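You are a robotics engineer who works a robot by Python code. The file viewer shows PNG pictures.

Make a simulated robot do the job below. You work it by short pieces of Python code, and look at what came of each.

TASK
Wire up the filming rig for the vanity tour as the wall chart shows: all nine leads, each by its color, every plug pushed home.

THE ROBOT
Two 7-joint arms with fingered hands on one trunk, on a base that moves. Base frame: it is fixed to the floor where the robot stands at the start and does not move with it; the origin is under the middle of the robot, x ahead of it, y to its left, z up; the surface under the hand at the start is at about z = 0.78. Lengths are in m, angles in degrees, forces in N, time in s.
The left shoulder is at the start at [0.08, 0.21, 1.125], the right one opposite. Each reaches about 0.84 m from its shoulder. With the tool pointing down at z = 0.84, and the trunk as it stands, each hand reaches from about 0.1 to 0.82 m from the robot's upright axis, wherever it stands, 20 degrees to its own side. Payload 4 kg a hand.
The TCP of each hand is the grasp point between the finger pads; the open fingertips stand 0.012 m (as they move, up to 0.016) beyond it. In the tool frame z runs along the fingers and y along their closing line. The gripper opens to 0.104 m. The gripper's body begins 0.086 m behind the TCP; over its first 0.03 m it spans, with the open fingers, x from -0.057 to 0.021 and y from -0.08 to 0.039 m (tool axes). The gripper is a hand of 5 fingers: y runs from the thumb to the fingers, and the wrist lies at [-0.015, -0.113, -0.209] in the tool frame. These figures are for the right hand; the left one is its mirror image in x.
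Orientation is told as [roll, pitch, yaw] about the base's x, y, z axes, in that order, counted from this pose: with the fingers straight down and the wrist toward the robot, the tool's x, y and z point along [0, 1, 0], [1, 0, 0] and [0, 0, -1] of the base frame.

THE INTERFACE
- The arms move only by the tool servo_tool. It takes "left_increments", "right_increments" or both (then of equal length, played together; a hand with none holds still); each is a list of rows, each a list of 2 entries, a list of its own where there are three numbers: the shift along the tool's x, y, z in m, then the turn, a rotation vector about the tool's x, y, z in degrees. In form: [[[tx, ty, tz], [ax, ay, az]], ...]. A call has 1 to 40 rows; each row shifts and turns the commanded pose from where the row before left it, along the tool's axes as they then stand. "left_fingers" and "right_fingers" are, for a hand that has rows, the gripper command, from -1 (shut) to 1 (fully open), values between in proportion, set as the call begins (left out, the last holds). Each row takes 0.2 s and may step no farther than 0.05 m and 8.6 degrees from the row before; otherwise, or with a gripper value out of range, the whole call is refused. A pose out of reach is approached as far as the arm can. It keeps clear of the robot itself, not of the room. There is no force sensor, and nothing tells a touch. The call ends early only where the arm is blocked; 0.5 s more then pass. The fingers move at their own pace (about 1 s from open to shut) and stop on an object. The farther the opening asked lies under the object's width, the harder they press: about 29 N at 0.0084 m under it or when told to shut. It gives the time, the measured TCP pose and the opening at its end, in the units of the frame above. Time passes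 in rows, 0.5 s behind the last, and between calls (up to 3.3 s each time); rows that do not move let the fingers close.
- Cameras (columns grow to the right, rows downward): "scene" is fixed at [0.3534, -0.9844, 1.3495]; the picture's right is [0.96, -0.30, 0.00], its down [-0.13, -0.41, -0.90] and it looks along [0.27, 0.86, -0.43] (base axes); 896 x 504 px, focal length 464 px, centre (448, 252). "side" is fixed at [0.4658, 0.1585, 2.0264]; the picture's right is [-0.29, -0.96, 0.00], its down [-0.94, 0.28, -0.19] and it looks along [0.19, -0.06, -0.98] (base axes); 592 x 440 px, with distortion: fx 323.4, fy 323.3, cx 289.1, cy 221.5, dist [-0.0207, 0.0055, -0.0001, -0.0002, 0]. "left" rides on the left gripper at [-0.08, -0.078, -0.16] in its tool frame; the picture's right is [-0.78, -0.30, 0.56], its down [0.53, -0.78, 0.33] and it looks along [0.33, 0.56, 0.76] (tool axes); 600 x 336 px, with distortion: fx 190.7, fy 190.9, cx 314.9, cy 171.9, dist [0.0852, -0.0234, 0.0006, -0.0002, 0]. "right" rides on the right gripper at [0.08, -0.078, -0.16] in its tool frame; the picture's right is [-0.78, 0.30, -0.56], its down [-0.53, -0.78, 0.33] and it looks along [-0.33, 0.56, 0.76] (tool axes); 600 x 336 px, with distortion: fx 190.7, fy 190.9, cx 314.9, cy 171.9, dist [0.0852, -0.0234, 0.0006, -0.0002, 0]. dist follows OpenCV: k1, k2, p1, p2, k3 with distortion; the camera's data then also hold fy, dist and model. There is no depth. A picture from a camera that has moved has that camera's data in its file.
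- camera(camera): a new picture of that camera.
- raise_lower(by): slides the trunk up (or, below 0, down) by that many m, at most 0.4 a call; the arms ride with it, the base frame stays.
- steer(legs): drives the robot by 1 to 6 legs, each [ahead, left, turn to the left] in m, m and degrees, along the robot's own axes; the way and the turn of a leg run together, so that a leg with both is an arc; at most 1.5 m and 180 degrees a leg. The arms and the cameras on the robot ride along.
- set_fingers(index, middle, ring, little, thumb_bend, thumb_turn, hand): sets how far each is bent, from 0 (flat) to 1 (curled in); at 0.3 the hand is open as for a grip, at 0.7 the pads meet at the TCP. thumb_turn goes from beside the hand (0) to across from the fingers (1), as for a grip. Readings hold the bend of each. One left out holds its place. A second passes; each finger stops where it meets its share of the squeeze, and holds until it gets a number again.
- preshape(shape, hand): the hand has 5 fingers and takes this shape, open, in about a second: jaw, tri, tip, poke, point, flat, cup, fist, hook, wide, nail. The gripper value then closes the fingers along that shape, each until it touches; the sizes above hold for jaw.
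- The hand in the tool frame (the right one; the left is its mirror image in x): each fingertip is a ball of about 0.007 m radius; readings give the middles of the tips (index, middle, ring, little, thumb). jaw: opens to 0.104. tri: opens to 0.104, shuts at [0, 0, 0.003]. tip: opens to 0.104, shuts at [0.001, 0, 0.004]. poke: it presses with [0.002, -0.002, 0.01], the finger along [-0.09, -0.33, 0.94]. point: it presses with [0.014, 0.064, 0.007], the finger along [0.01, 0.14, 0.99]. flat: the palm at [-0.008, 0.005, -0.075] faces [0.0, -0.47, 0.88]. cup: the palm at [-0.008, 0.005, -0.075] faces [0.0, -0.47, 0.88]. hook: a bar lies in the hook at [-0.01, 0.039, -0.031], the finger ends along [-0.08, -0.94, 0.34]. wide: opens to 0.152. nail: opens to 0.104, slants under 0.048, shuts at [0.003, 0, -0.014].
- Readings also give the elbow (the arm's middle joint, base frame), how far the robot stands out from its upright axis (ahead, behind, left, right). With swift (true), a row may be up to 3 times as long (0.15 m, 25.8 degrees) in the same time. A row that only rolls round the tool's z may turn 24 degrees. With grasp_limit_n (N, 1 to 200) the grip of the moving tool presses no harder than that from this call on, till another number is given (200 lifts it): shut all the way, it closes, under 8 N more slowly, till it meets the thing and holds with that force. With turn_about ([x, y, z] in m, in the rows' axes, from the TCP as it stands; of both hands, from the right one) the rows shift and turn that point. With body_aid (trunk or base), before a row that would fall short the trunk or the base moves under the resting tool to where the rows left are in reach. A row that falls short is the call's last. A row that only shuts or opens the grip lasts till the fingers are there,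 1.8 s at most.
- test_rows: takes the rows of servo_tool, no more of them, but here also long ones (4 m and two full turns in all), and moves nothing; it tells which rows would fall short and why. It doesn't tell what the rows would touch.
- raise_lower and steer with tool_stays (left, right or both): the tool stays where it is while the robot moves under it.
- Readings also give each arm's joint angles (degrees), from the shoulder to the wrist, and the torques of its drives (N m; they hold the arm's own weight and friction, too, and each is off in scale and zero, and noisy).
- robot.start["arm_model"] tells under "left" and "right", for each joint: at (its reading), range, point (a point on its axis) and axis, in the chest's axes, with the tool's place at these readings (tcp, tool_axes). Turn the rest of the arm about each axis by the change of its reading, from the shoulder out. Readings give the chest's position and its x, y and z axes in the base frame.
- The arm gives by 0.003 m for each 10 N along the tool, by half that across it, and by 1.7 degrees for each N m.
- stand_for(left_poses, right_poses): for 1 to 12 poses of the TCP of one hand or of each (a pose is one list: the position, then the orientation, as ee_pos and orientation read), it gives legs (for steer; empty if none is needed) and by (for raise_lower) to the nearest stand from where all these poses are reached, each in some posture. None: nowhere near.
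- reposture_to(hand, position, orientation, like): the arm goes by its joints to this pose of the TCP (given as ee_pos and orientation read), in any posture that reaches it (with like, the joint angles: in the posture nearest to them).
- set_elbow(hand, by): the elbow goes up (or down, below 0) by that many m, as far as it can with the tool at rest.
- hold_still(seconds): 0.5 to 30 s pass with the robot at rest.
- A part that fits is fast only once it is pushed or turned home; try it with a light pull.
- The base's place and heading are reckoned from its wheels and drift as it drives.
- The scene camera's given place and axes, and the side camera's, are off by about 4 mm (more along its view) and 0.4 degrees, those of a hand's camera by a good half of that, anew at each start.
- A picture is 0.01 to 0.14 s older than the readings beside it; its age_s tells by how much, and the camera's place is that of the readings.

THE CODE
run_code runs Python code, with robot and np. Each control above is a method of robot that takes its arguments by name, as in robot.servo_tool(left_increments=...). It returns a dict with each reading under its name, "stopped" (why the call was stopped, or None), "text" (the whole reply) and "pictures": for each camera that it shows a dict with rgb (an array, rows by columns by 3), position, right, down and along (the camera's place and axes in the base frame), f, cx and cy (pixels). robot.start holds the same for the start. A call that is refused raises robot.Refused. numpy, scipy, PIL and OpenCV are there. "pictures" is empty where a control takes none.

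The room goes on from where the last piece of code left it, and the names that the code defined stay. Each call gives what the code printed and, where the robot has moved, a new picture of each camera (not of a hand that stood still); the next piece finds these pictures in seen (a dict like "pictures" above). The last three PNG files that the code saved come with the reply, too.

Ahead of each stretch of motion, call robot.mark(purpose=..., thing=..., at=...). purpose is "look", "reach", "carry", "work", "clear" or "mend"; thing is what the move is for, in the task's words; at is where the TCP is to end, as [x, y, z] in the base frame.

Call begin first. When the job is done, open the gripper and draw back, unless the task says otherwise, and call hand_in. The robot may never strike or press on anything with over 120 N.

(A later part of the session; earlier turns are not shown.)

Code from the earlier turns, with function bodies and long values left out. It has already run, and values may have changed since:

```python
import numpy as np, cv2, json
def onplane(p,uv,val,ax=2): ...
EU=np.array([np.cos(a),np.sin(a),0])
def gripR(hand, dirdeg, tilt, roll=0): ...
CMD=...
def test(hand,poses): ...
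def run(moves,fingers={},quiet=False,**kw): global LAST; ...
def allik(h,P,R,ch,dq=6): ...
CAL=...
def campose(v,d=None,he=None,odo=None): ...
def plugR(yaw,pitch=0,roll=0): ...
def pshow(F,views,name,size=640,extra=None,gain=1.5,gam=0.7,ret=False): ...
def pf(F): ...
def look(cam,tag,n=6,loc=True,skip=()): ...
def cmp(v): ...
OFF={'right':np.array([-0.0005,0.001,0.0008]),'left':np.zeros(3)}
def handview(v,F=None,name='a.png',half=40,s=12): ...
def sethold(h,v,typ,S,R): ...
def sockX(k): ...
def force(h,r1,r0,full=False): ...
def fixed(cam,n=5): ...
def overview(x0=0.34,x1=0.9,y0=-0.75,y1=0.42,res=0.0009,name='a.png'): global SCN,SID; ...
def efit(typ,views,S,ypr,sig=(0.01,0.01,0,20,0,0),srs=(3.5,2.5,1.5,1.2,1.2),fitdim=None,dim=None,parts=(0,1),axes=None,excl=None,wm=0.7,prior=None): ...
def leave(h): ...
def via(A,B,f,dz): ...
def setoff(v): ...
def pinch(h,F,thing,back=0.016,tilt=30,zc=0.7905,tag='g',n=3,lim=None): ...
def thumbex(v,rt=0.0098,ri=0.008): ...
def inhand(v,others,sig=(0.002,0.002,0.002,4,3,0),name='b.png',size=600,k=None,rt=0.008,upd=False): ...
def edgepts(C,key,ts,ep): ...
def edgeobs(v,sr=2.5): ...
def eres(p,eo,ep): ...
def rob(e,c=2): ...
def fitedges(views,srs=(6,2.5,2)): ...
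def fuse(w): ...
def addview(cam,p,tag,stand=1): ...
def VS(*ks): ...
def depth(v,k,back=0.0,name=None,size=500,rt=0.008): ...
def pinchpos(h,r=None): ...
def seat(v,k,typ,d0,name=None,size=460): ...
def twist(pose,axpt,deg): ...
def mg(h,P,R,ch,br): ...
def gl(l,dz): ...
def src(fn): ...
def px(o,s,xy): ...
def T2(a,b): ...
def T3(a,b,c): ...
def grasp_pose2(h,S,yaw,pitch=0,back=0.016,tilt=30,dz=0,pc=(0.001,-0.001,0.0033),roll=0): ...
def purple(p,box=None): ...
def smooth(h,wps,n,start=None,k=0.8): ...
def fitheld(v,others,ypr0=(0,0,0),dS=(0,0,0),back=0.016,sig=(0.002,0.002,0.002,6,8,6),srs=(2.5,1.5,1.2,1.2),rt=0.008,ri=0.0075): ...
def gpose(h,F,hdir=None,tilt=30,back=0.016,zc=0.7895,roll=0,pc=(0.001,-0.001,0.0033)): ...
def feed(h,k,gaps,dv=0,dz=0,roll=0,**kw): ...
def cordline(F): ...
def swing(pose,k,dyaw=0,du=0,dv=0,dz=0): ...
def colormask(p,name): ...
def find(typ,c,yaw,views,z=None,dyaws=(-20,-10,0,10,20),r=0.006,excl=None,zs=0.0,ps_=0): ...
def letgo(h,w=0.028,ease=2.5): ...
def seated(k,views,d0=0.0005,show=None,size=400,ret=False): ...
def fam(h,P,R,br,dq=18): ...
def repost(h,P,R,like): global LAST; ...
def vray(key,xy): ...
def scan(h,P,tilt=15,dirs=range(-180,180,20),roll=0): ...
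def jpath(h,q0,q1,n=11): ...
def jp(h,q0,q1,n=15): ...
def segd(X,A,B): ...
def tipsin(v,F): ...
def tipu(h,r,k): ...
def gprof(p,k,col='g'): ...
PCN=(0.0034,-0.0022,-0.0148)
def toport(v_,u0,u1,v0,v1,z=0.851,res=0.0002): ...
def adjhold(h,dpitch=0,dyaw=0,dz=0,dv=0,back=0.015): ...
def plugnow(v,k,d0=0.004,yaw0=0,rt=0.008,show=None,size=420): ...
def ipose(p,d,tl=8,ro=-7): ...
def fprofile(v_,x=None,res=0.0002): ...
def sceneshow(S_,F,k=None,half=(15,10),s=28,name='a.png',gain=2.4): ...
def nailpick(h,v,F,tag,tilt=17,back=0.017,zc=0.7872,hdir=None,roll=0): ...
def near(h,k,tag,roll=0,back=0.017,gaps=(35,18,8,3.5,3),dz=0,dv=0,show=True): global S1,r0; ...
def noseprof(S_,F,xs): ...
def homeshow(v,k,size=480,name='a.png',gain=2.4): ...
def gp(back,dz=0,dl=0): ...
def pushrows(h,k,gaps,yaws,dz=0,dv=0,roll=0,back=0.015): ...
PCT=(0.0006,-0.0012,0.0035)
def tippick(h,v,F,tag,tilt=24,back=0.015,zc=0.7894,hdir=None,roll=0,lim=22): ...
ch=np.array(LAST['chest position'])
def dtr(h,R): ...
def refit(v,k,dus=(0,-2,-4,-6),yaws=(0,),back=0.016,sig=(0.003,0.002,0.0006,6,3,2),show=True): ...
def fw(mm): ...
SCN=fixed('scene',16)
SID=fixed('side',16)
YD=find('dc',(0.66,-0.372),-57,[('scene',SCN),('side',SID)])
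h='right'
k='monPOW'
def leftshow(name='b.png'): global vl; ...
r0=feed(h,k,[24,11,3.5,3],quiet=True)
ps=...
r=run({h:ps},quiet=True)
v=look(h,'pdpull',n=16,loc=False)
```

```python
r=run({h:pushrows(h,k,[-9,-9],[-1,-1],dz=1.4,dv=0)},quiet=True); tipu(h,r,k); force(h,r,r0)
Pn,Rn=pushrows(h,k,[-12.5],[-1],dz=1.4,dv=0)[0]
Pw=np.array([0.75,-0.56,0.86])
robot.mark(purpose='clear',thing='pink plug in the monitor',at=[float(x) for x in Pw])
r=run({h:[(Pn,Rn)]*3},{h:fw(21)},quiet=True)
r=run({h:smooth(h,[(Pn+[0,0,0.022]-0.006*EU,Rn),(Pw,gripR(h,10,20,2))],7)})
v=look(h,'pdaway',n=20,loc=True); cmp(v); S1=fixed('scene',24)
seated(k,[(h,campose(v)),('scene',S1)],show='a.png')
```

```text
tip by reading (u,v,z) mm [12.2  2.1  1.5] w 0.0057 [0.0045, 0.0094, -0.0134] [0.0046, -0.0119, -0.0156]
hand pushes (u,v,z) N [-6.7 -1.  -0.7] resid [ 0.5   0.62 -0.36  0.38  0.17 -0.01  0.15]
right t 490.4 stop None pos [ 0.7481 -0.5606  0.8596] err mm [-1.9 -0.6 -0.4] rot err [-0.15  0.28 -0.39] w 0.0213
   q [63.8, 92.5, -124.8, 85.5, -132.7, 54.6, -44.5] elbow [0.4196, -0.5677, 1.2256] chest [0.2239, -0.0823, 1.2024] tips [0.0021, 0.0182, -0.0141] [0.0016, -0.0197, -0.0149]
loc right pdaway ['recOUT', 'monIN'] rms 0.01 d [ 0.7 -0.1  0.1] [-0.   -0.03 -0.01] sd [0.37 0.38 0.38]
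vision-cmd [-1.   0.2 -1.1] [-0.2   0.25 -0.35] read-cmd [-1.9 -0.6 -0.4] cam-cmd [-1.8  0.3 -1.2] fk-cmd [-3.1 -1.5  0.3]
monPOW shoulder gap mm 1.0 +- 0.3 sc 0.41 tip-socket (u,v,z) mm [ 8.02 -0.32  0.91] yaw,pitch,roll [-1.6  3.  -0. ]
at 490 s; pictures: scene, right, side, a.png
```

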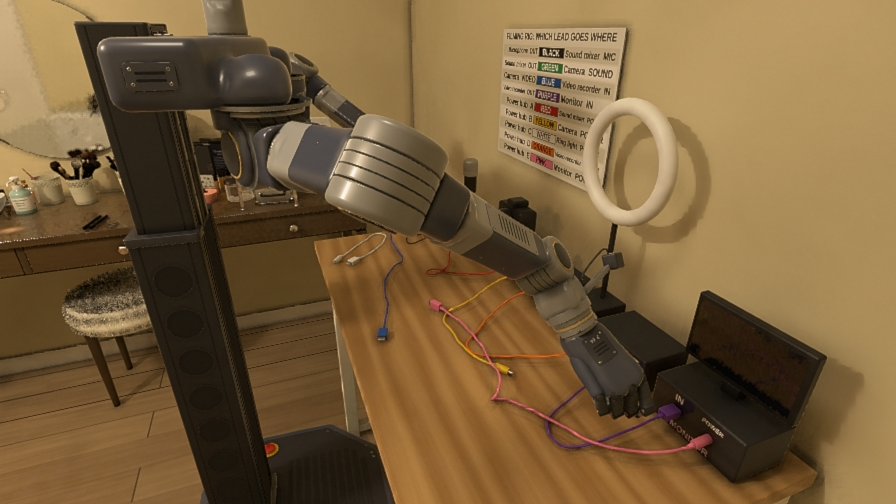

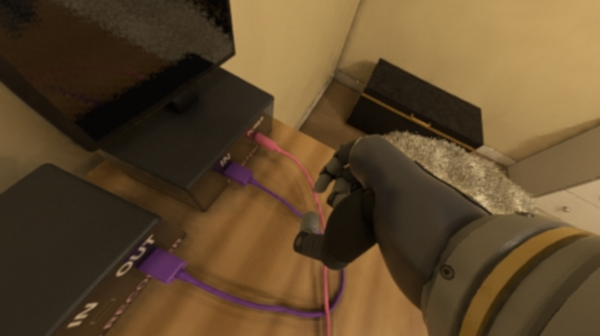

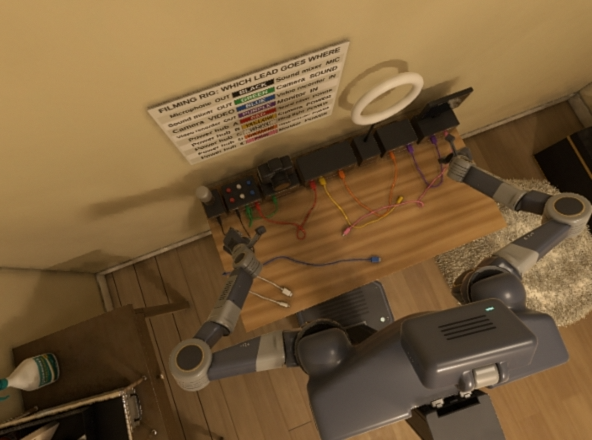

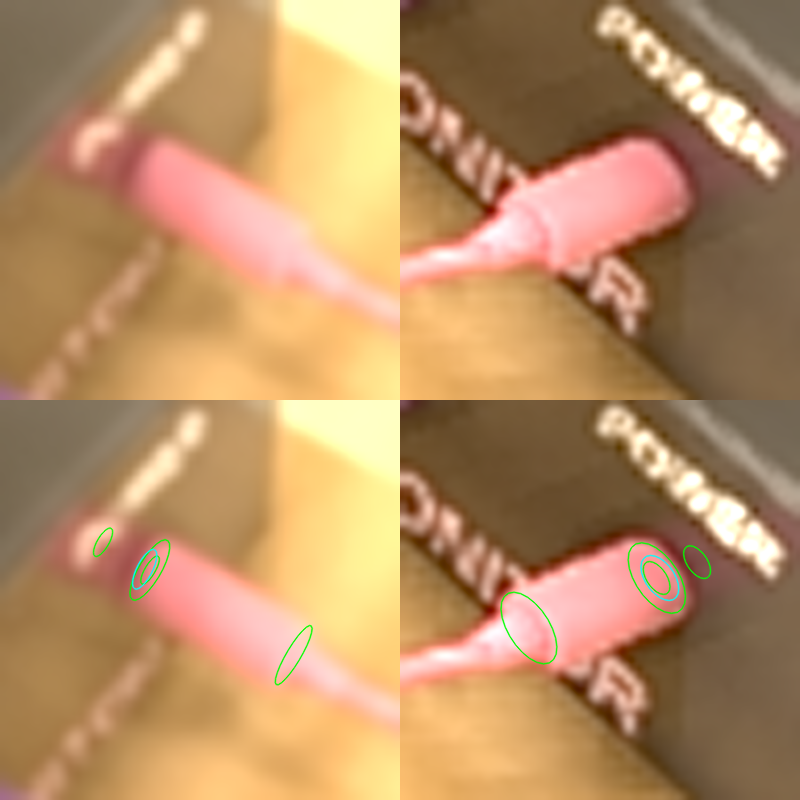

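```python
overview(0.42,0.9,-0.5,0.1,0.0006,'b.png')
c=onplane(SCN,[434,302],0.787); print(c)
PU=find('usb',(0.603,-0.085),100,[('scene',SCN),('side',SID)],r=0.008); pf(PU); pshow(PU,[('scene',SCN),('side',SID)],'a.png',400)
for hh in ('right','left'):
    Pg,Rg=gpose(hh,PU,tilt=24,back=0.015,zc=0.7894,pc=PCT); print(hh); fam(hh,Pg,Rg,1,12)
FE=dict(typ='usb',S=sockX('E'),R=plugR(CAL['ang'],0,0),ypr=[CAL['ang'],0,0])
for hh in ('right','left'):
    Pm,Rm=gpose(hh,FE,tilt=24,back=0.015,zc=0.821,pc=PCT); print('E',hh); fam(hh,Pm,Rm,1,24)
```

```text
[[ 0.5935 -0.0965  0.787 ]]
usb S [ 0.5923 -0.0931  0.7867] ypr [98.  0.  0.] dim [28.  18.8 11.2  9.  12.   4.2] sd [0.75 0.89 0.  ] [2.6 0.  0. ] 0.51
right
[-84  66 132 111 179  67 114] [ 0.32 -0.01  1.09] -14
[-65  83 144 111 173  65  87] [ 0.42 -0.02  1.18] -8
[  26   83 -144  111  173   45  -31] [ 0.57 -0.44  1.18] -8
[  45   66 -132  111 -179   44  -66] [ 0.49 -0.5   1.09] -14
[  96   23 -132  111 -166   52 -139] [ 0.27 -0.42  0.93] -2
left
[-53  68  96  29  97 111  38] [ 0.45 -0.11  1.09] 3
[-53  65  84  29 109 114  39] [ 0.45 -0.1   1.07] 0
[-52  71 108  29  85 108  38] [ 0.46 -0.11  1.11] 6
[-52  62  72  29 122 117  40] [ 0.45 -0.09  1.05] -1
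[-51  74 120  29  73 105  38] [ 0.47 -0.11  1.13] 10
[-51  59  60  29 134 119  42] [ 0.45 -0.08  1.04] -4
[-49  77 132  29  60 102  40] [ 0.48 -0.11  1.14] 13
[-49  57  48  29 146 121  45] [ 0.45 -0.07  1.03] -6
[-47  79 144  29  48  99  42] [ 0.5  -0.1   1.16] 3
[-47  55  36  29 158 122  47] [ 0.46 -0.05  1.02] -7
[-44  54  24  29 170 123  51] [ 0.46 -0.04  1.01] -8
[ -41   53   12   29 -178  123   54] [ 0.47 -0.02  1.  ] -13
[ -37   53    0   29 -166  123   57] [ 0.48 -0.01  1.  ] -7
[ -34   53  -12   29 -155  122   60] [0.49 0.   1.  ] -6
[ -31   54  -24   29 -143  121   62] [0.5  0.02 1.01] -5
[ -28   79 -144   29  -25   96   59] [ 0.57 -0.    1.16] 3
[ -28   55  -36   29 -132  119   64] [0.52 0.03 1.02] -3
[ -26   77 -132   29  -37   97   62] [0.57 0.01 1.14] 15
[ -26   57  -48   29 -120  117   66] [0.53 0.03 1.03] -1
[ -24   74 -120   29  -49  100   65] [0.57 0.03 1.13] 15
[ -24   59  -60   29 -109  114   68] [0.54 0.04 1.04] 0
[ -22   71 -108   29  -61  102   66] [0.57 0.04 1.11] 12
[-22  62 -72  29 -97 111  68] [0.55 0.05 1.05] 3
[-22  68 -96  29 -73 105  68] [0.57 0.04 1.09] 9
[-22  65 -84  29 -85 108  68] [0.56 0.05 1.07] 6
E right
[-61  66  96  64  68  52 -73] [ 0.42 -0.04  1.08] 45
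[-60  52  72  64  92  66 -76] [ 0.4  -0.08  1.01] 47
[-56  81 120  64  33  40 -60] [ 0.45 -0.04  1.16] 27
[-52  42  48  64 110  78 -74] [ 0.41 -0.13  0.97] 37
[-46  92 144  64 -11  37 -35] [ 0.5  -0.07  1.23] 3
[-40  36  24  64 124  86 -70] [ 0.42 -0.18  0.95] 29
[-26  35   0  64 137  92 -64] [ 0.44 -0.22  0.94] 22
[-13  36 -24  64 151  97 -58] [ 0.46 -0.27  0.95] 13
[  -6   92 -144   64  -99   70   -7] [ 0.6  -0.27  1.23] 3
[ -1  42 -48  64 167 100 -49] [ 0.49 -0.31  0.97] -2
[   4   81 -120   64 -122   85  -13] [ 0.6  -0.33  1.16] 27
[   7   52  -72   64 -173  101  -37] [ 0.53 -0.34  1.01] -8
[   9   66  -96   64 -148   96  -24] [ 0.57 -0.36  1.08] 16
E left
at 490 s; pictures: b.png, a.png
```

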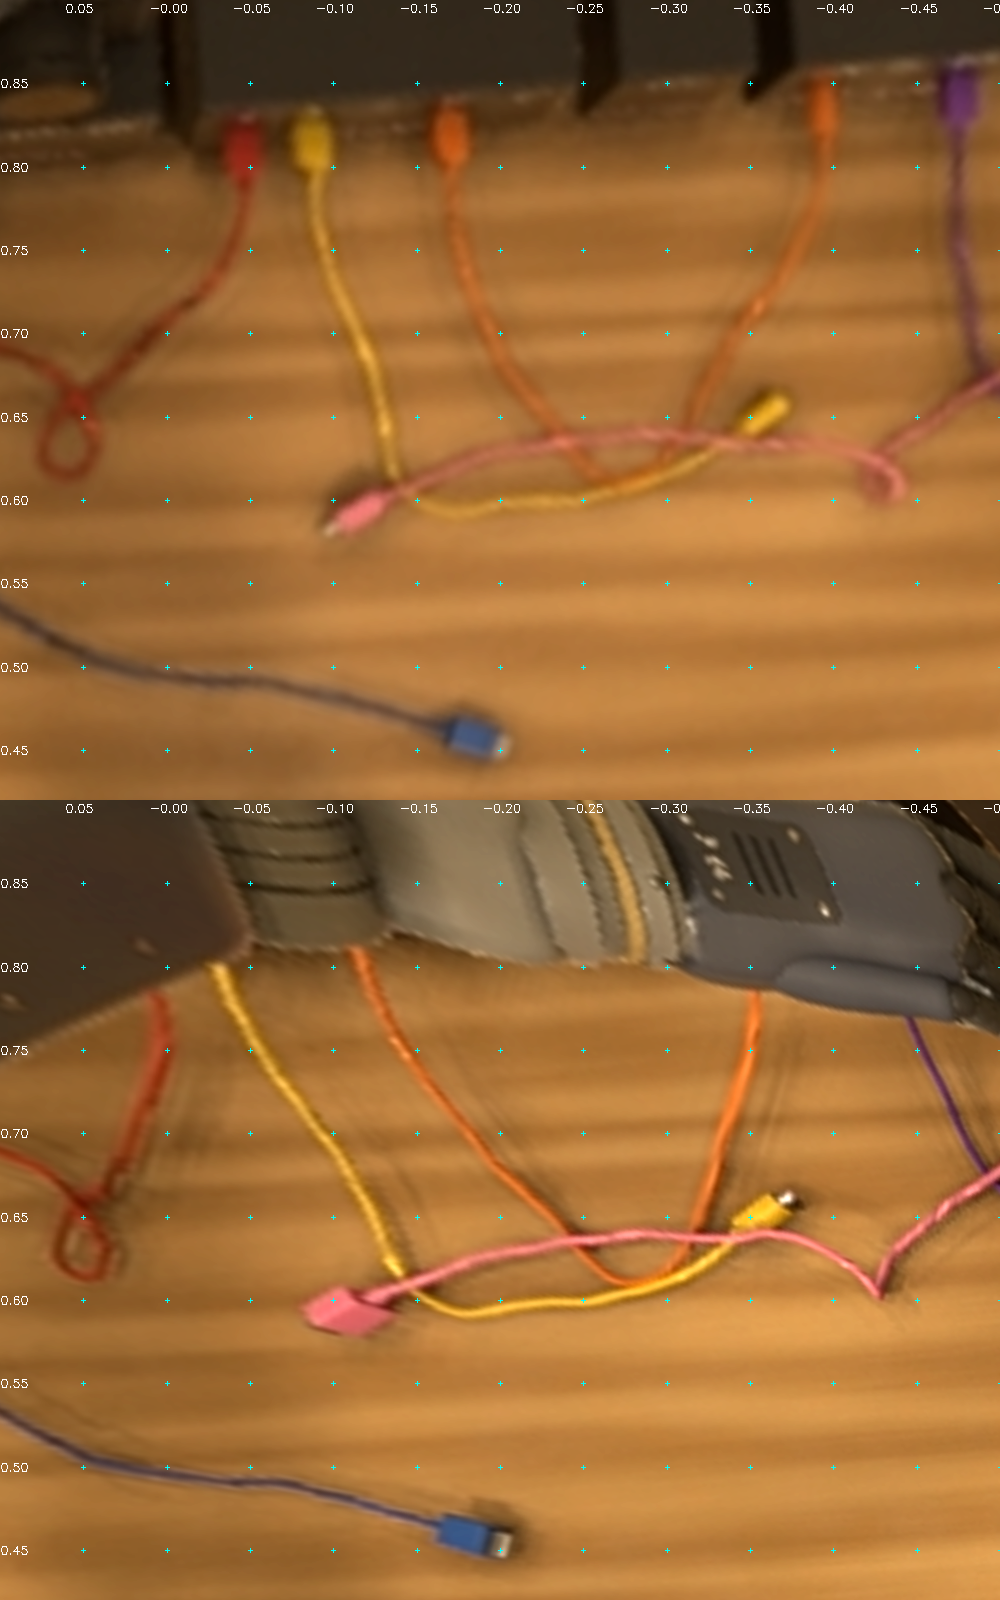

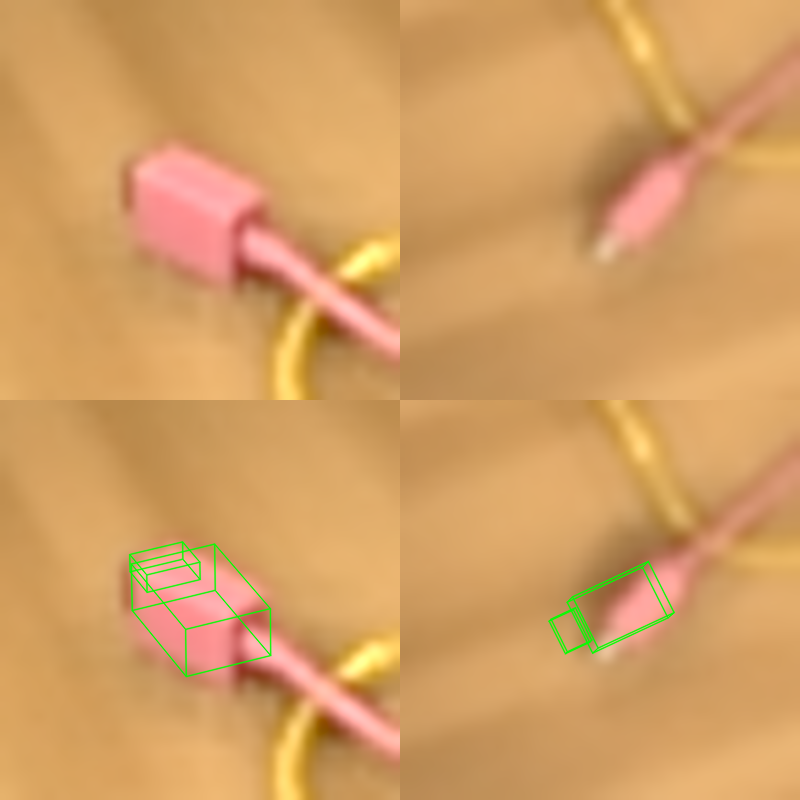

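```python
vs=[('scene',SCN),('side',SID)]
best_=None
for dy in (110,120,130):
    F=efit('usb',vs,[0.587,-0.104,0.7904],[dy,0,90],sig=(0.005,0.005,0,10,0,0),srs=(3,2,1.2)); F['q']=sum(w.sum() for _,w in F['pts'])/(0.25+F['sc'])
    if best_ is None or F['q']>best_['q']: best_=F
PU=best_; pf(PU); pshow(PU,vs,'a.png',400)
h='left'
def bm(h,P,R,br=1):
    L=[x for x in allik(h,P,R,ch,6) if x[0][5]*br>=0 and x[0][2]<-60]
    if not L: return '--'
    q,el,m=max(L,key=lambda x:x[2]); return '%d %s'%(m,np.round(q).astype(int).tolist())
Pg,Rg=gpose(h,PU,hdir=PU['ypr'][0]-180,tilt=12,back=0.014,zc=0.792,pc=PCN); print('left pick',Pg,bm(h,Pg,Rg))
for P in ([0.48,-0.15,0.86],[0.54,-0.25,0.777],[0.54,-0.20,0.777]):
    for d in (-75,-90,-105,-120): print(P,d,bm(h,P,gripR(h,d,12,0)))
Py,Ry_=gpose(h,YD,tilt=17,back=0.017,zc=0.7872,pc=PCN); print('yellow',bm(h,Py,Ry_))
for P in ([0.54,-0.25,0.792],[0.54,-0.20,0.792],[0.54,-0.3,0.792],[0.58,-0.25,0.792]):
    print(P,[(d,bm('right',P,gripR('right',d,24,0)).split()[0]) for d in (0,15,30,45,60,75,90,105)])
```

```text
usb S [ 0.5853 -0.1032  0.7904] ypr [121.1   0.   90. ] dim [28.  18.8 11.2  9.  12.   4.2] sd [0.51 0.77 0.  ] [2.3 0.  0. ] 0.28
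left pick [ 0.5943 -0.1138  0.7796] 21 [-8, 75, -126, 96, -140, 86, -20]
[0.48, -0.15, 0.86] -75 21 [-27, 92, -126, 114, -126, 90, -9]
[0.48, -0.15, 0.86] -90 21 [-19, 89, -126, 119, -140, 87, -23]
[0.48, -0.15, 0.86] -105 15 [-15, 94, -132, 123, -149, 74, -30]
[0.48, -0.15, 0.86] -120 5 [-11, 100, -138, 124, -159, 59, -36]
[0.54, -0.25, 0.777] -75 27 [-31, 74, -120, 81, -136, 82, -29]
[0.54, -0.25, 0.777] -90 21 [-27, 78, -126, 87, -141, 71, -36]
[0.54, -0.25, 0.777] -105 15 [-24, 82, -132, 90, -147, 59, -41]
[0.54, -0.25, 0.777] -120 9 [-17, 82, -132, 92, -154, 48, -53]
[0.54, -0.2, 0.777] -75 21 [-25, 77, -126, 91, -138, 81, -24]
[0.54, -0.2, 0.777] -90 15 [-21, 81, -132, 96, -145, 71, -29]
[0.54, -0.2, 0.777] -105 9 [-19, 85, -138, 99, -153, 59, -34]
[0.54, -0.2, 0.777] -120 1 [-12, 85, -138, 100, -162, 48, -46]
yellow 18 [-57, 73, -126, 21, -105, 70, -42]
[0.54, -0.25, 0.792] [(0, '9'), (15, '7'), (30, '--'), (45, '--'), (60, '--'), (75, '--'), (90, '-5'), (105, '9')]
[0.54, -0.2, 0.792] [(0, '15'), (15, '9'), (30, '9'), (45, '-4'), (60, '--'), (75, '--'), (90, '--'), (105, '9')]
[0.54, -0.3, 0.792] [(0, '8'), (15, '-3'), (30, '--'), (45, '--'), (60, '--'), (75, '--'), (90, '-8'), (105, '3')]
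[0.58, -0.25, 0.792] [(0, '14'), (15, '9'), (30, '3'), (45, '2'), (60, '--'), (75, '-3'), (90, '-3'), (105, '15')]
at 490 s; pictures: a.png
```

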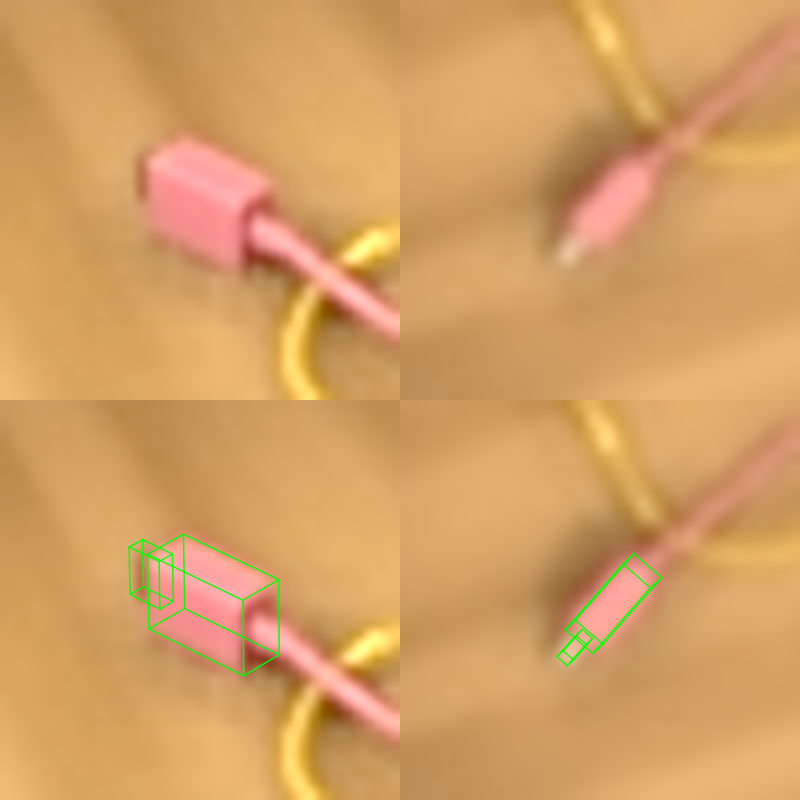

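```python
def bq(h,P,R,br=1):
    L=[x for x in allik(h,P,R,ch,6) if x[0][5]*br>=0 and x[0][2]<-60]
    if not L: return None
    return max(L,key=lambda x:x[2])
for tilt in (24,):
  for x in (0.50,0.56,0.62,0.68):
    for y in (0.0,-0.1,-0.2,-0.3,-0.4,-0.5,-0.6):
        s=''
        for d in (-30,0,20,40,60,80,100,120):
            b=bq('right',[x,y,0.792],gripR('right',d,tilt,0)); s+='%5d:%s'%(d,'   --      ' if b is None else '%3d(%4d,%2d)'%(b[2],b[0][4],b[0][5]))
        print(x,'%5.1f'%y,s)
```

```text
0.5   0.0   -30: 17( -69,97)    0: 19( -88,95)   20: 19(-103,95)   40: 18(-121,96)   60: 22( 138,92)   80: 12( 151,80)  100:  0( 164,61)  120: -4(-168,54)
0.5  -0.1   -30: 21( -79,93)    0: 16(-100,98)   20: 15(-111,95)   40: 11(-136,103)   60:  3( 153,97)   80:  0( 164,82)  100:   --        120:  4(-159,37)
0.5  -0.2   -30: 17( -96,97)    0: 13(-115,101)   20:  9(-134,105)   40:   --         60:   --         80:   --        100:   --        120:  3(-149,14)
0.5  -0.3   -30: 12(-114,102)    0:  3(-139,105)   20:   --         40:   --         60:   --         80:   --        100:   --        120:  8( -71,23)
0.5  -0.4   -30:  7(-140,107)    0:   --         20:   --         40:   --         60:   --         80:   --        100:  2( -22,16)  120:  8( -34,34)
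0.5  -0.5   -30:  5(-158,98)    0:   --         20:   --         40:   --         60:   --         80:   --        100:  3(  -6,35)  120:  9( -21,51)
0.5  -0.6   -30:  8(-155,79)    0:-15(-179,53)   20:   --         40:   --         60:   --         80:  2(   3,36)  100:  7( -12,54)  120: 14( -23,71)
0.56   0.0   -30: 15( -73,99)    0: 19( -92,95)   20: 21(-107,93)   40: 21(-126,92)   60: 19( 144,87)   80: 10( 153,70)  100: -7(-171,55)  120:  6(-157,49)
0.56  -0.1   -30: 19( -82,95)    0: 17(-104,97)   20: 15(-116,93)   40: 15( 144,99)   60:  9( 153,84)   80:  0( 163,63)  100: -6(-170,51)  120: 15(-148,32)
0.56  -0.2   -30: 17( -96,97)    0: 15(-116,97)   20:  9(-145,105)   40:  3( 156,94)   60:   --         80:   --        100: -3(-167,29)  120: 15(-118,20)
0.56  -0.3   -30: 15(-108,95)    0:  9(-138,100)   20:  0( 163,98)   40:   --         60:   --         80:-10( 174,26)  100:  9(-127,11)  120: 15( -65,23)
0.56  -0.4   -30: 13(-131,101)    0:  3(-160,94)   20:   --         40:   --         60: -3( 167,27)   80:  3( 148, 5)  100:  9( -31,16)  120: 15( -36,36)
0.56  -0.5   -30: 15(-146,95)    0: -6(-170,76)   20:-10( 174,55)   40: -1( 165,31)   60:  3( 136, 9)   80:  4( -14,15)  100:  9( -13,34)  120: 15( -34,55)
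0.56  -0.6   -30: 15(-148,80)    0: -4(-168,55)   20:-12( 176,35)   40:  3( 150,13)   60:  3(   0,12)   80:  9(  -4,33)  100: 14( -17,54)  120: 21( -33,74)
0.62   0.0   -30: 14( -70,100)    0: 20( -95,94)   20: 21(-110,90)   40: 23(-135,91)   60: 16(-147,80)   80:  8(-155,62)  100: -4(-168,47)  120: 18(-145,41)
0.62  -0.1   -30: 18( -84,96)    0: 20(-106,94)   20: 20(-125,94)   40: 23( 140,87)   60: 11( 152,74)   80: -6( 170,58)  100:  1(-162,54)  120: 28(-131,34)
0.62  -0.2   -30: 18( -96,96)    0: 15(-123,99)   20: 17( 142,97)   40:  9( 152,82)   60:  0( 164,64)   80: -7(-171,49)  100: 17(-141,42)  120: 21(-139,83)
0.62  -0.3   -30: 16(-111,98)    0: 15(-138,96)   20:  6( 157,90)   40:  0( 163,69)   60: -7( 171,53)   80:  3(-149,36)  100: 15(-116,11)  120: 22(-125,87)
0.62  -0.4   -30: 15(-128,99)    0:  9(-150,87)   20: -5(-169,75)   40:-11( 175,55)   60: -2( 166,31)   80: 13(-128,10)  100: 16( -58,23)  120: 22( -50,43)
0.62  -0.5   -30: 21(-139,92)    0:  4(-159,73)   20:-10(-174,55)   40: -3(-167,35)   60:  8(-150,10)   80: 13( -32,15)  100: 17( -32,37)  120: 24( -36,57)
0.62  -0.6   -30: 20(-143,80)    0:  4(-159,55)   20:  0(-164,41)   40:  4(-147,17)   60: 10( -28,10)   80: 15( -13,33)  100: 21( -29,56)  120: 27( -34,78)
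0.68   0.0   -30:   --          0: 21( -97,91)   20: 25(-118,89)   40: 27(-135,84)   60: 18(-145,71)   80:  9(-153,51)  100:  4(-159,41)  120: 33(-130,28)
0.68  -0.1   -30: 17( -86,97)    0: 21(-107,91)   20: 21(-131,93)   40: 19(-144,83)   60:  9(-153,66)   80: -4(-168,48)  100: 10(-153,45)  120: 27(-115,18)
0.68  -0.2   -30: 20( -95,94)    0: 21(-121,92)   20: 21(-142,90)   40: 13( 150,74)   60: -3(-167,60)   80: -1(-165,47)  100: 28(-135,32)  120: 15( -46, 9)
0.68  -0.3   -30: 20(-108,94)    0: 21(-137,93)   20: 14( 149,80)   40:  0(-164,65)   60: -9(-173,50)   80: 19(-144,38)  100: 15( -93, 6)  120: 26( -55,30)
0.68  -0.4   -30: 21(-120,92)    0: 19( 144,82)   20:  3(-160,69)   40:-10(-174,52)   60:  9(-153,39)   80: 21(-117,13)  100: 21( -44,22)  120: 33(-101,77)
0.68  -0.5   -30: 23(-136,91)    0: 11(-152,71)   20:  0(-163,51)   40:  5(-158,43)   60: 17(-136,14)   80: 19( -44,17)  100: 26( -36,40)  120: 34( -89,80)
0.68  -0.6   -30: 24(-139,80)    0: 11(-152,55)   20:  4(-159,41)   40: 17(-146,17)   60: 15( -25,10)   80: 22( -31,36)  100: 32( -83,72)  120:   --
at 490 s; pictures: none, as the robot has not moved
```

```python
h='left'; OFF[h]=np.zeros(3)
Pg,Rg=gpose(h,PU,tilt=14,back=0.015,zc=0.7905,pc=PCN); Ph=Pg+[0,0,0.034]; print(Pg,bm(h,Pg,Rg))
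for P,d in [([0.56,-0.15,0.84],90),([0.51,-0.22,0.86],45),([0.51,-0.225,0.82],10),([0.55,-0.215,0.777],5)]: print(P,d,bm(h,P,gripR(h,d,14,0)))
for P,d in [([0.65,0.18,0.88],-20),([0.62,0.08,0.87],30),([0.61,-0.02,0.86],80)]: print(P,d,bm(h,P,gripR(h,d,14,0)))
psL=smooth(h,[([0.63,0.10,0.875],gripR(h,20,15,-2)),([0.60,-0.08,0.84],gripR(h,105,14,0)),(Ph,Rg)],16)
PRp,RRp=np.array([0.73,-0.69,0.88]),gripR('right',0,22,0)
psR=smooth('right',[(PRp,RRp)],9)
print(len(psL),test(h,psL)[:200]); print(test('right',psR)[:100])
```

```text
[ 0.591  -0.117   0.7753] 33 [-6, 73, -114, 47, -50, 80, 79]
[0.56, -0.15, 0.84] 90 23 [-21, 84, -120, 48, -45, 91, 65]
[0.51, -0.22, 0.86] 45 14 [-48, 88, -132, 40, -45, 101, 38]
[0.51, -0.225, 0.82] 10 16 [-51, 83, -126, 47, -71, 99, 19]
[0.55, -0.215, 0.777] 5 19 [-49, 77, -126, 41, -79, 95, 10]
[0.65, 0.18, 0.88] -20 25 [48, 89, -120, 117, -137, 90, -25]
[0.62, 0.08, 0.87] 30 21 [9, 97, -126, 92, -83, 93, 23]
[0.61, -0.02, 0.86] 80 21 [-3, 91, -126, 63, -51, 93, 50]
38 every row is in reach
left fingertips at the last pose, as now bent (base frame): [[0.577, -0.127, 0.821], [0.605, -0.133, 0.852], [0.617, -0.146, 0.855], [0.624, -0.156, 0.86], [0.608, -0.11, 0.823]]
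every row is in reach
right fingertips at the last pose, as now bent (base frame): [[0.726, -0.707,
at 490 s; pictures: scene, side
```

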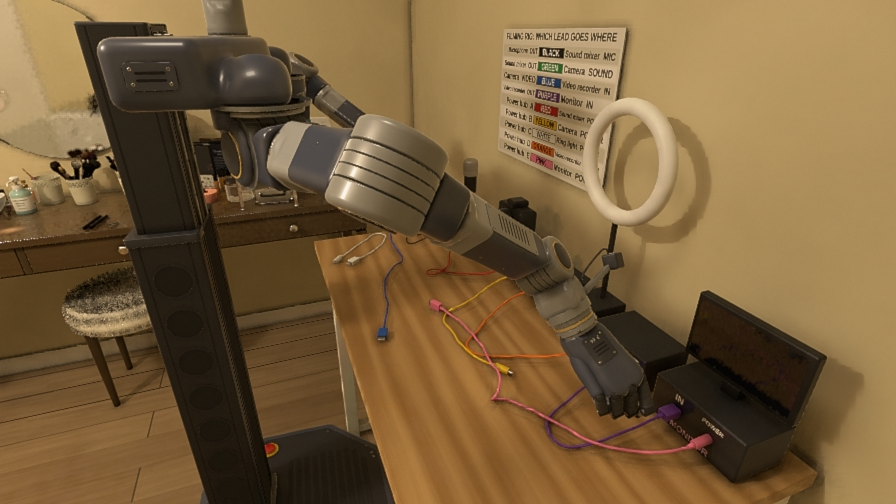

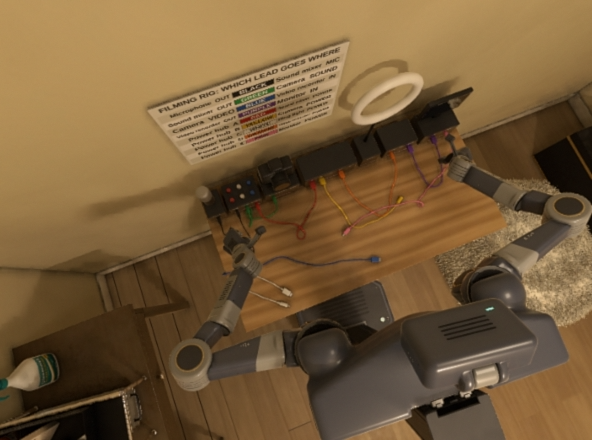

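```python
psL=smooth(h,[([0.63,0.10,0.875],gripR(h,20,15,-2)),([0.60,-0.08,0.84],gripR(h,105,14,0)),(Ph,Rg)],16,k=0.5); print(len(psL),test(h,psL)[:30])
robot.mark(purpose='mend',thing='pink lead, flat plug standing on its side',at=[float(x) for x in Pg])
r=run({h:psL,'right':psR},{h:fw(22)})
v=look(h,'puh',n=12); cmp(v); p=campose(v)
F=efit('usb',[(h,p),('scene',SCN)],PU['S'],PU['ypr'],sig=(0.004,0.004,0,6,0,3),srs=(3,2,1.2),excl={h:thumbex(v,0.008)}); pf(F); tipsin(v,F); handview(v,F,'a.png',45,6)
```

```text
32 every row is in reach
left fin
left t 497.8 stop None pos [ 0.5917 -0.1177  0.8074] err mm [ 0.7 -0.7 -1.9] rot err [0.34 0.21 0.14] w 0.0213
   q [-2.3, 72.6, -103.6, 52.7, -59.3, 84.7, 85.6] elbow [0.5899, 0.1357, 1.115] chest [0.2246, -0.0842, 1.1989] tips [-0.0018, 0.0189, -0.0127] [-0.0015, -0.019, -0.0154]
right t 497.8 stop None pos [ 0.7301 -0.6893  0.8813] err mm [0.1 0.7 1.3] rot err [0.2 0.3 0.3] w 0.0213
   q [71.2, 94.6, -125.0, 74.1, -125.9, 47.6, -53.1] elbow [0.3816, -0.58, 1.2348] chest [0.2246, -0.0842, 1.1989] tips [0.0021, 0.0182, -0.0141] [0.0016, -0.0197, -0.0149]
no labels
vision-cmd [-0.  -0.2 -3.1] [0.31 0.21 0.17] read-cmd [ 0.7 -0.7 -1.9] cam-cmd [-0.  -0.2 -3.1] fk-cmd [-0.8 -1.5 -1. ]
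usb S [ 0.5853 -0.1011  0.7904] ypr [119.7   0.   84. ] dim [28.  18.8 11.2  9.  12.   4.2] sd [0.2  0.26 0.  ] [0.9 0.  1.1] 0.37
tips in plug frame [[-18.7, 30.7, -18.7], [-18.7, 29.2, 19.2]]
at 498 s; pictures: scene, right, left, side, a.png
```

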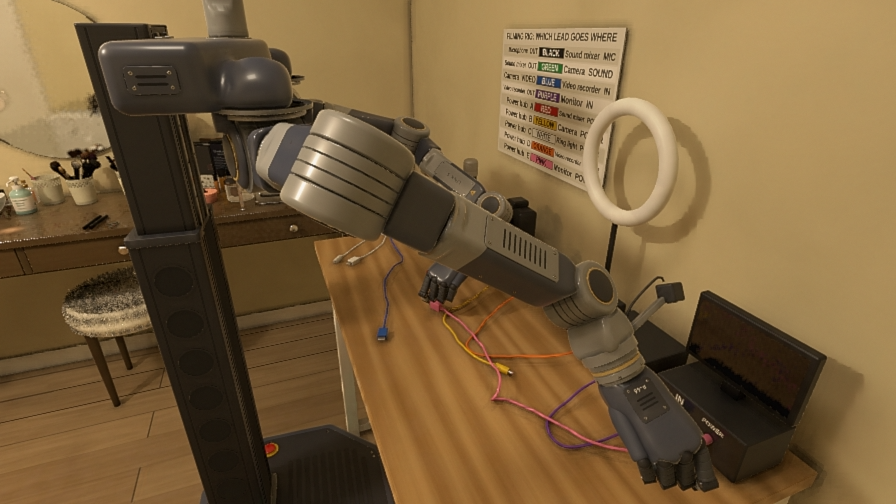

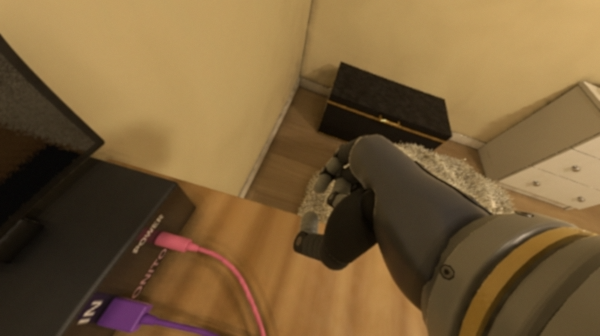

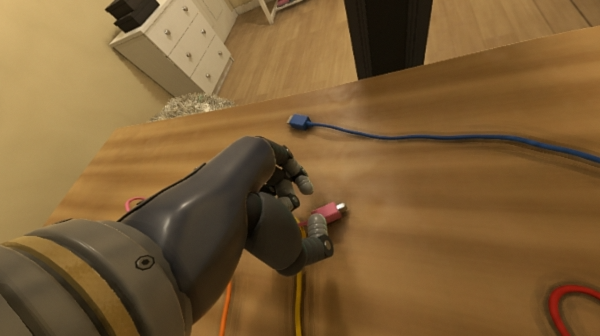

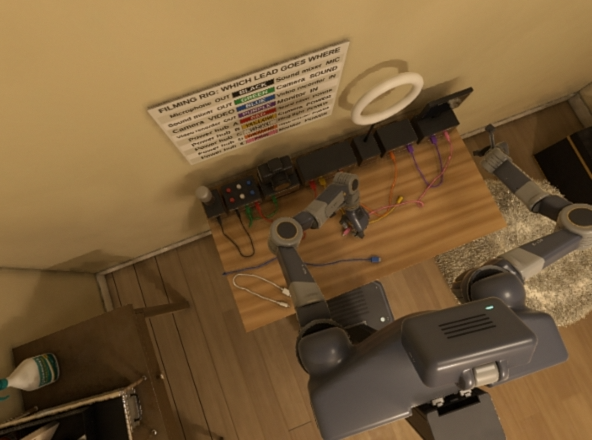

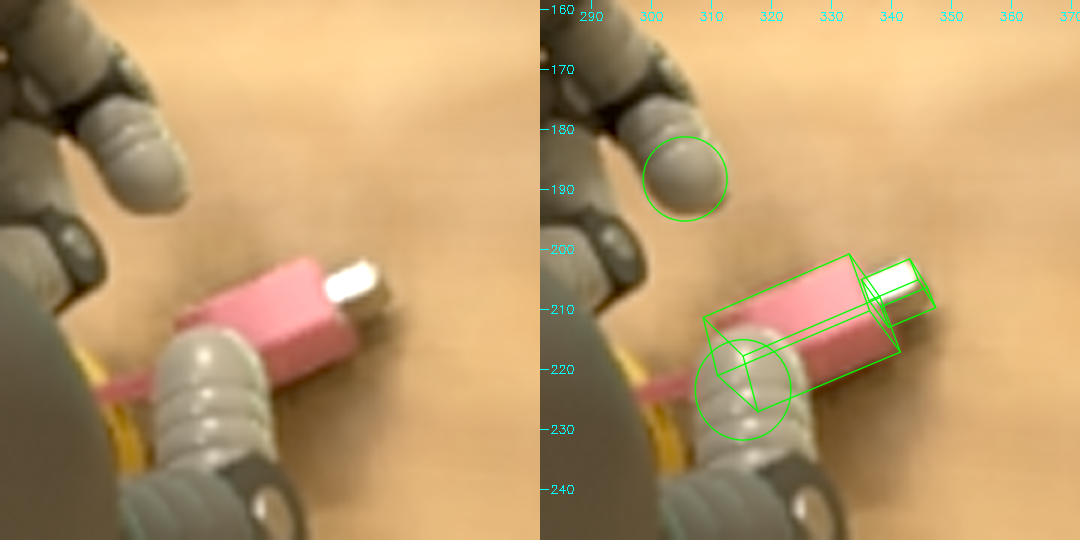

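```python
setoff(v); OFF[h][2]*=0.6; F['ypr'][2]=90; F['R']=plugR(*F['ypr'])
Pg,Rg=gpose(h,F,tilt=14,back=0.014,zc=0.7906,pc=PCN); print(Pg-CMD[h][0])
r=run({h:smooth(h,[(Pg,Rg)],3)},quiet=True)
r=run({h:[(Pg,Rg)]*3},{h:-1},grasp_limit_n=8)
v=look(h,'pug',n=12); cmp(v); p=campose(v)
F=efit('usb',[(h,p)],F['S'],F['ypr'],sig=(0.003,0.003,0,6,0,5),srs=(2.5,1.5,1.2),excl={h:thumbex(v,0.008)}); pf(F); tipsin(v,F); handview(v,F,'a.png',45,6)
sethold(h,v,'usb',F['S'],F['R'])
```

```text
[-0.0008  0.0031 -0.032 ]
left t 500.6 stop None pos [ 0.5899 -0.1146  0.7769] err mm [-0.3 -0.7 -0.4] rot err [0.04 0.14 0.08] w 0.0083
   q [-4.1, 69.3, -104.6, 48.3, -60.4, 83.7, 81.1] elbow [0.5862, 0.1286, 1.0979] chest [0.2246, -0.0843, 1.1989] tips [-0.0032, 0.0104, -0.0127] [-0.0034, -0.0127, -0.0151]
no labels
vision-cmd [-0.7  0.  -1.9] [-0.01  0.16  0.11] read-cmd [-0.3 -0.7 -0.4] cam-cmd [-0.7  0.  -1.9] fk-cmd [-1.1 -1.9 -0.4]
usb S [ 0.5838 -0.1016  0.7904] ypr [119.4   0.   80.8] dim [28.  18.8 11.2  9.  12.   4.2] sd [0.43 0.77 0.  ] [1.  0.  2.4] 0.33
tips in plug frame [[-13.5, -0.1, -11.6], [-13.7, -1.5, 11.6]]
at 501 s; pictures: scene, left, side, a.png
```

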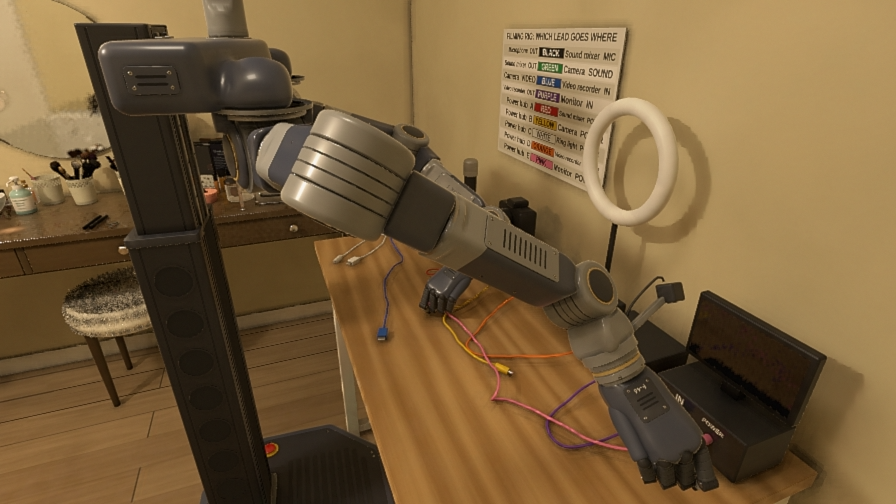

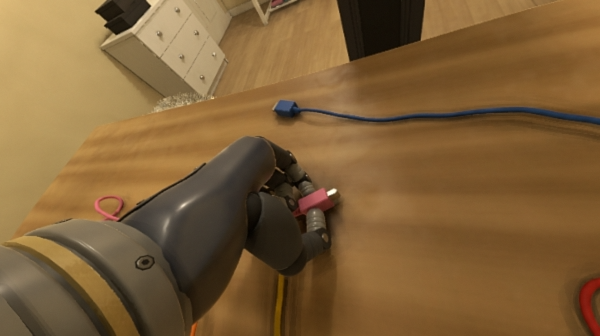

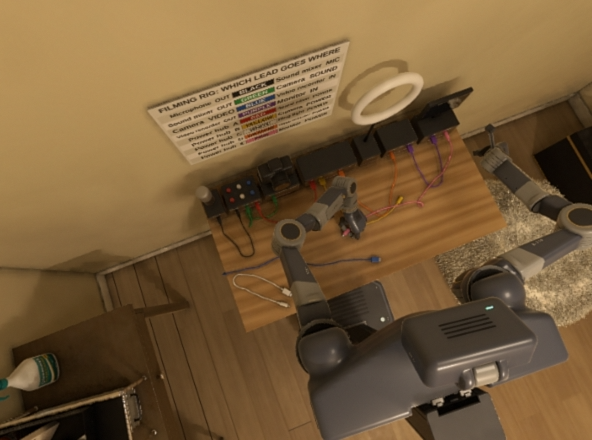

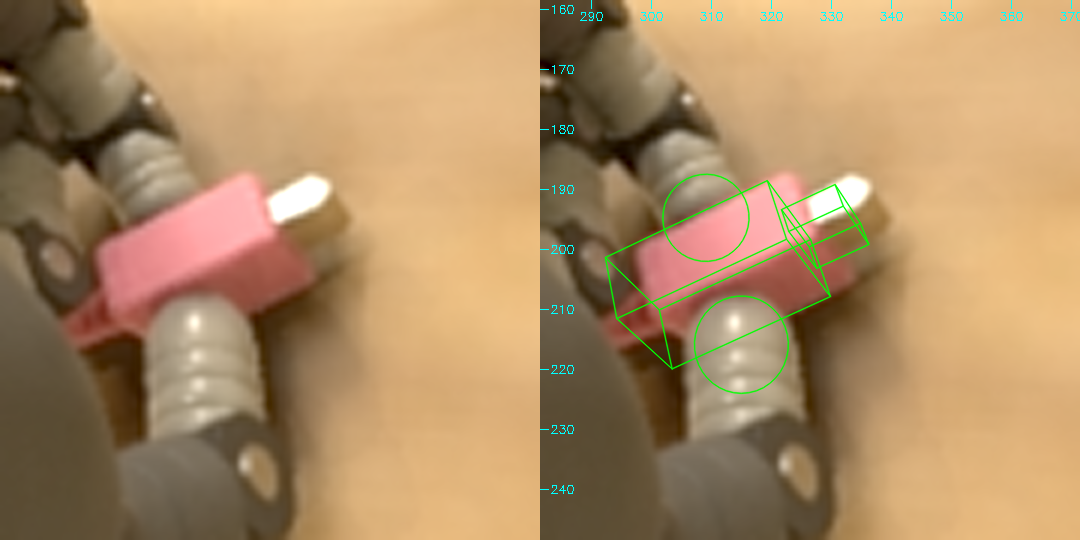

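```python
P0c,R0c=CMD[h]
Pd=np.array([0.548,-0.212,P0c[2]+0.0005]); Rd=gripR(h,3,14,0)
ps=smooth(h,[(P0c+[-0.003,0,0.03],gripR(h,117,14,0)),([0.515,-0.145,0.865],gripR(h,85,14,0)),([0.485,-0.215,0.835],gripR(h,30,14,0)),([0.52,-0.215,0.795],gripR(h,8,14,0)),(Pd,Rd)],16,k=0.6); print(len(ps),test(h,ps)[:200])
robot.mark(purpose='mend',thing='pink lead, flat plug to be laid flat',at=[float(x) for x in Pd])
r=run({h:ps})
v=look(h,'pud',n=12); cmp(v); p=campose(v)
F,vs=fitheld(v,[],back=0.017,dS=(3,0,0),sig=(0.003,0.003,0.0003,6,4,4)); pf(F); tipsin(v,F); handview(v,F,'a.png',45,6)
```

```text
23 every row is in reach
left fingertips at the last pose, as now bent (base frame): [[0.549, -0.203, 0.79], [0.527, -0.218, 0.828], [0.51, -0.221, 0.831], [0.498, -0.223, 0.834], [0.549, -0.226, 0.792]]
left t 505.7 stop None pos [ 0.5495 -0.2152  0.7777] err mm [ 1.5 -3.2 -0.1] rot err [0.08 0.4  0.2 ] w 0.0071
   q [-46.5, 75.2, -118.5, 43.9, -87.9, 98.1, 10.9] elbow [0.5155, -0.0692, 1.1338] chest [0.2251, -0.0848, 1.1981] tips [-0.006, 0.0099, -0.0127] [-0.0017, -0.0132, -0.0154]
no labels
vision-cmd [ 2.4 -2.4 -1.8] [0.14 0.41 0.22] read-cmd [ 1.5 -3.2 -0.1] cam-cmd [ 2.4 -2.4 -1.8] fk-cmd [ 0.7 -2.5 -1.2]
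usb S [ 0.5683 -0.2161  0.7909] ypr [-1.1  0.7 78.5] dim [28.  18.8 11.2  9.  12.   4.2] sd [0.25 0.23 0.3 ] [1.6 2.7 1.7] 0.26
tips in plug frame [[-15.9, 1.3, -11.4], [-18.9, -1.8, 11.9]]
at 506 s; pictures: scene, left, side, a.png
```

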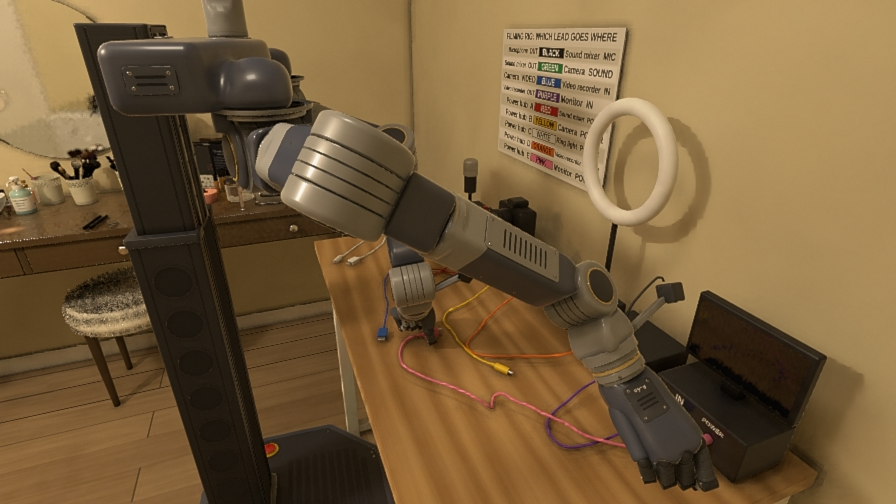

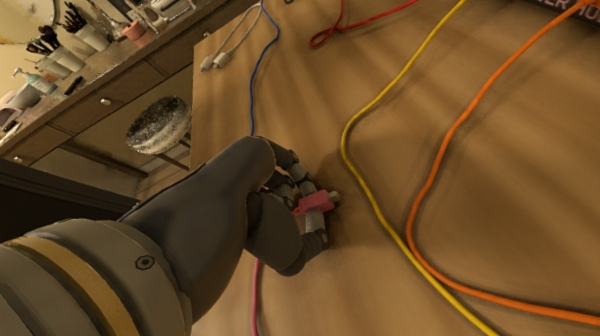

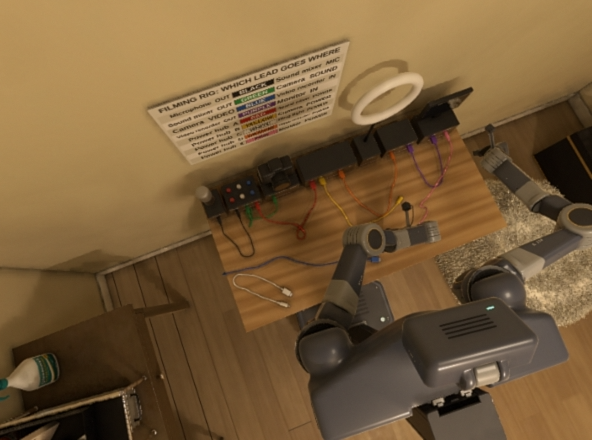

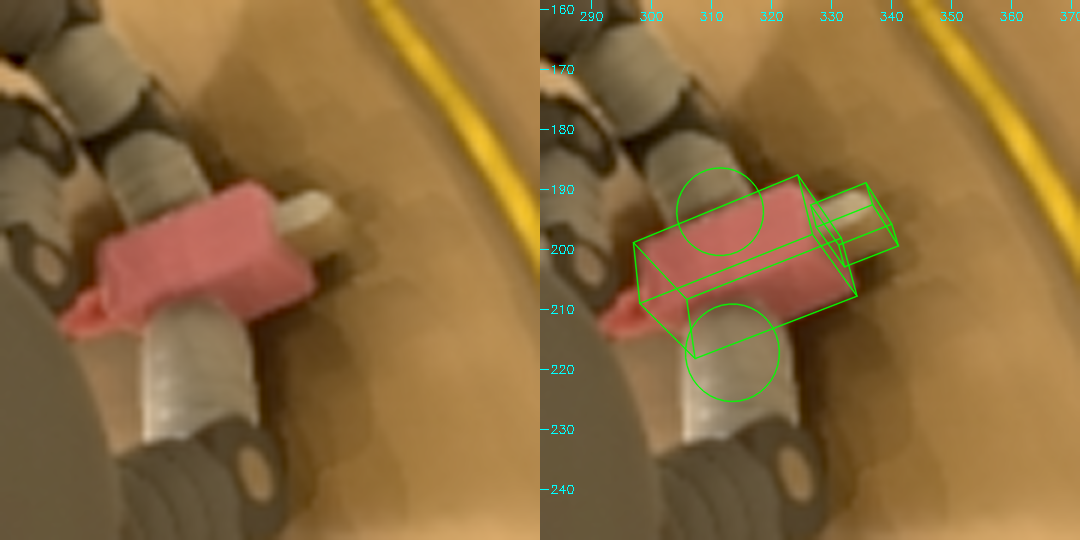

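```python
r=run({h:[(Pd+[0,0,0.001],Rd),(Pd+[0,0,0.002],Rd)]},{h:fw(38)})
v=look(h,'puo',n=12); cmp(v); p=campose(v)
F=efit('usb',[(h,p)],np.r_[F['S'][:2],0.7904],[0,0,88],sig=(0.004,0.004,0,8,0,4),srs=(3,2,1.2),excl={h:thumbex(v,0.008)}); pf(F); tipsin(v,F); handview(v,F,'a.png',45,6)
```

```text
left t 506.5 stop None pos [ 0.5505 -0.2137  0.7784] err mm [ 2.5 -1.7 -1.4] rot err [-0.02  0.3   0.2 ] w 0.0162
   q [-46.3, 75.4, -118.5, 44.3, -87.8, 98.2, 11.1] elbow [0.5173, -0.0725, 1.1341] chest [0.225, -0.0848, 1.1981] tips [-0.0038, 0.0142, -0.0128] [-0.0015, -0.0175, -0.015]
no labels
vision-cmd [ 3.3 -1.6 -2.7] [0.11 0.32 0.21] read-cmd [ 2.5 -1.7 -1.4] cam-cmd [ 3.3 -1.6 -2.7] fk-cmd [ 0.5 -2.  -1.9]
usb S [ 0.5689 -0.2149  0.7904] ypr [ 7.6  0.  88.2] dim [28.  18.8 11.2  9.  12.   4.2] sd [0.58 0.71 0.  ] [2.6 0.  2.8] 0.61
tips in plug frame [[-15.5, 0.6, -17.7], [-20.7, 1.1, 13.8]]
at 507 s; pictures: scene, left, side, a.png
```

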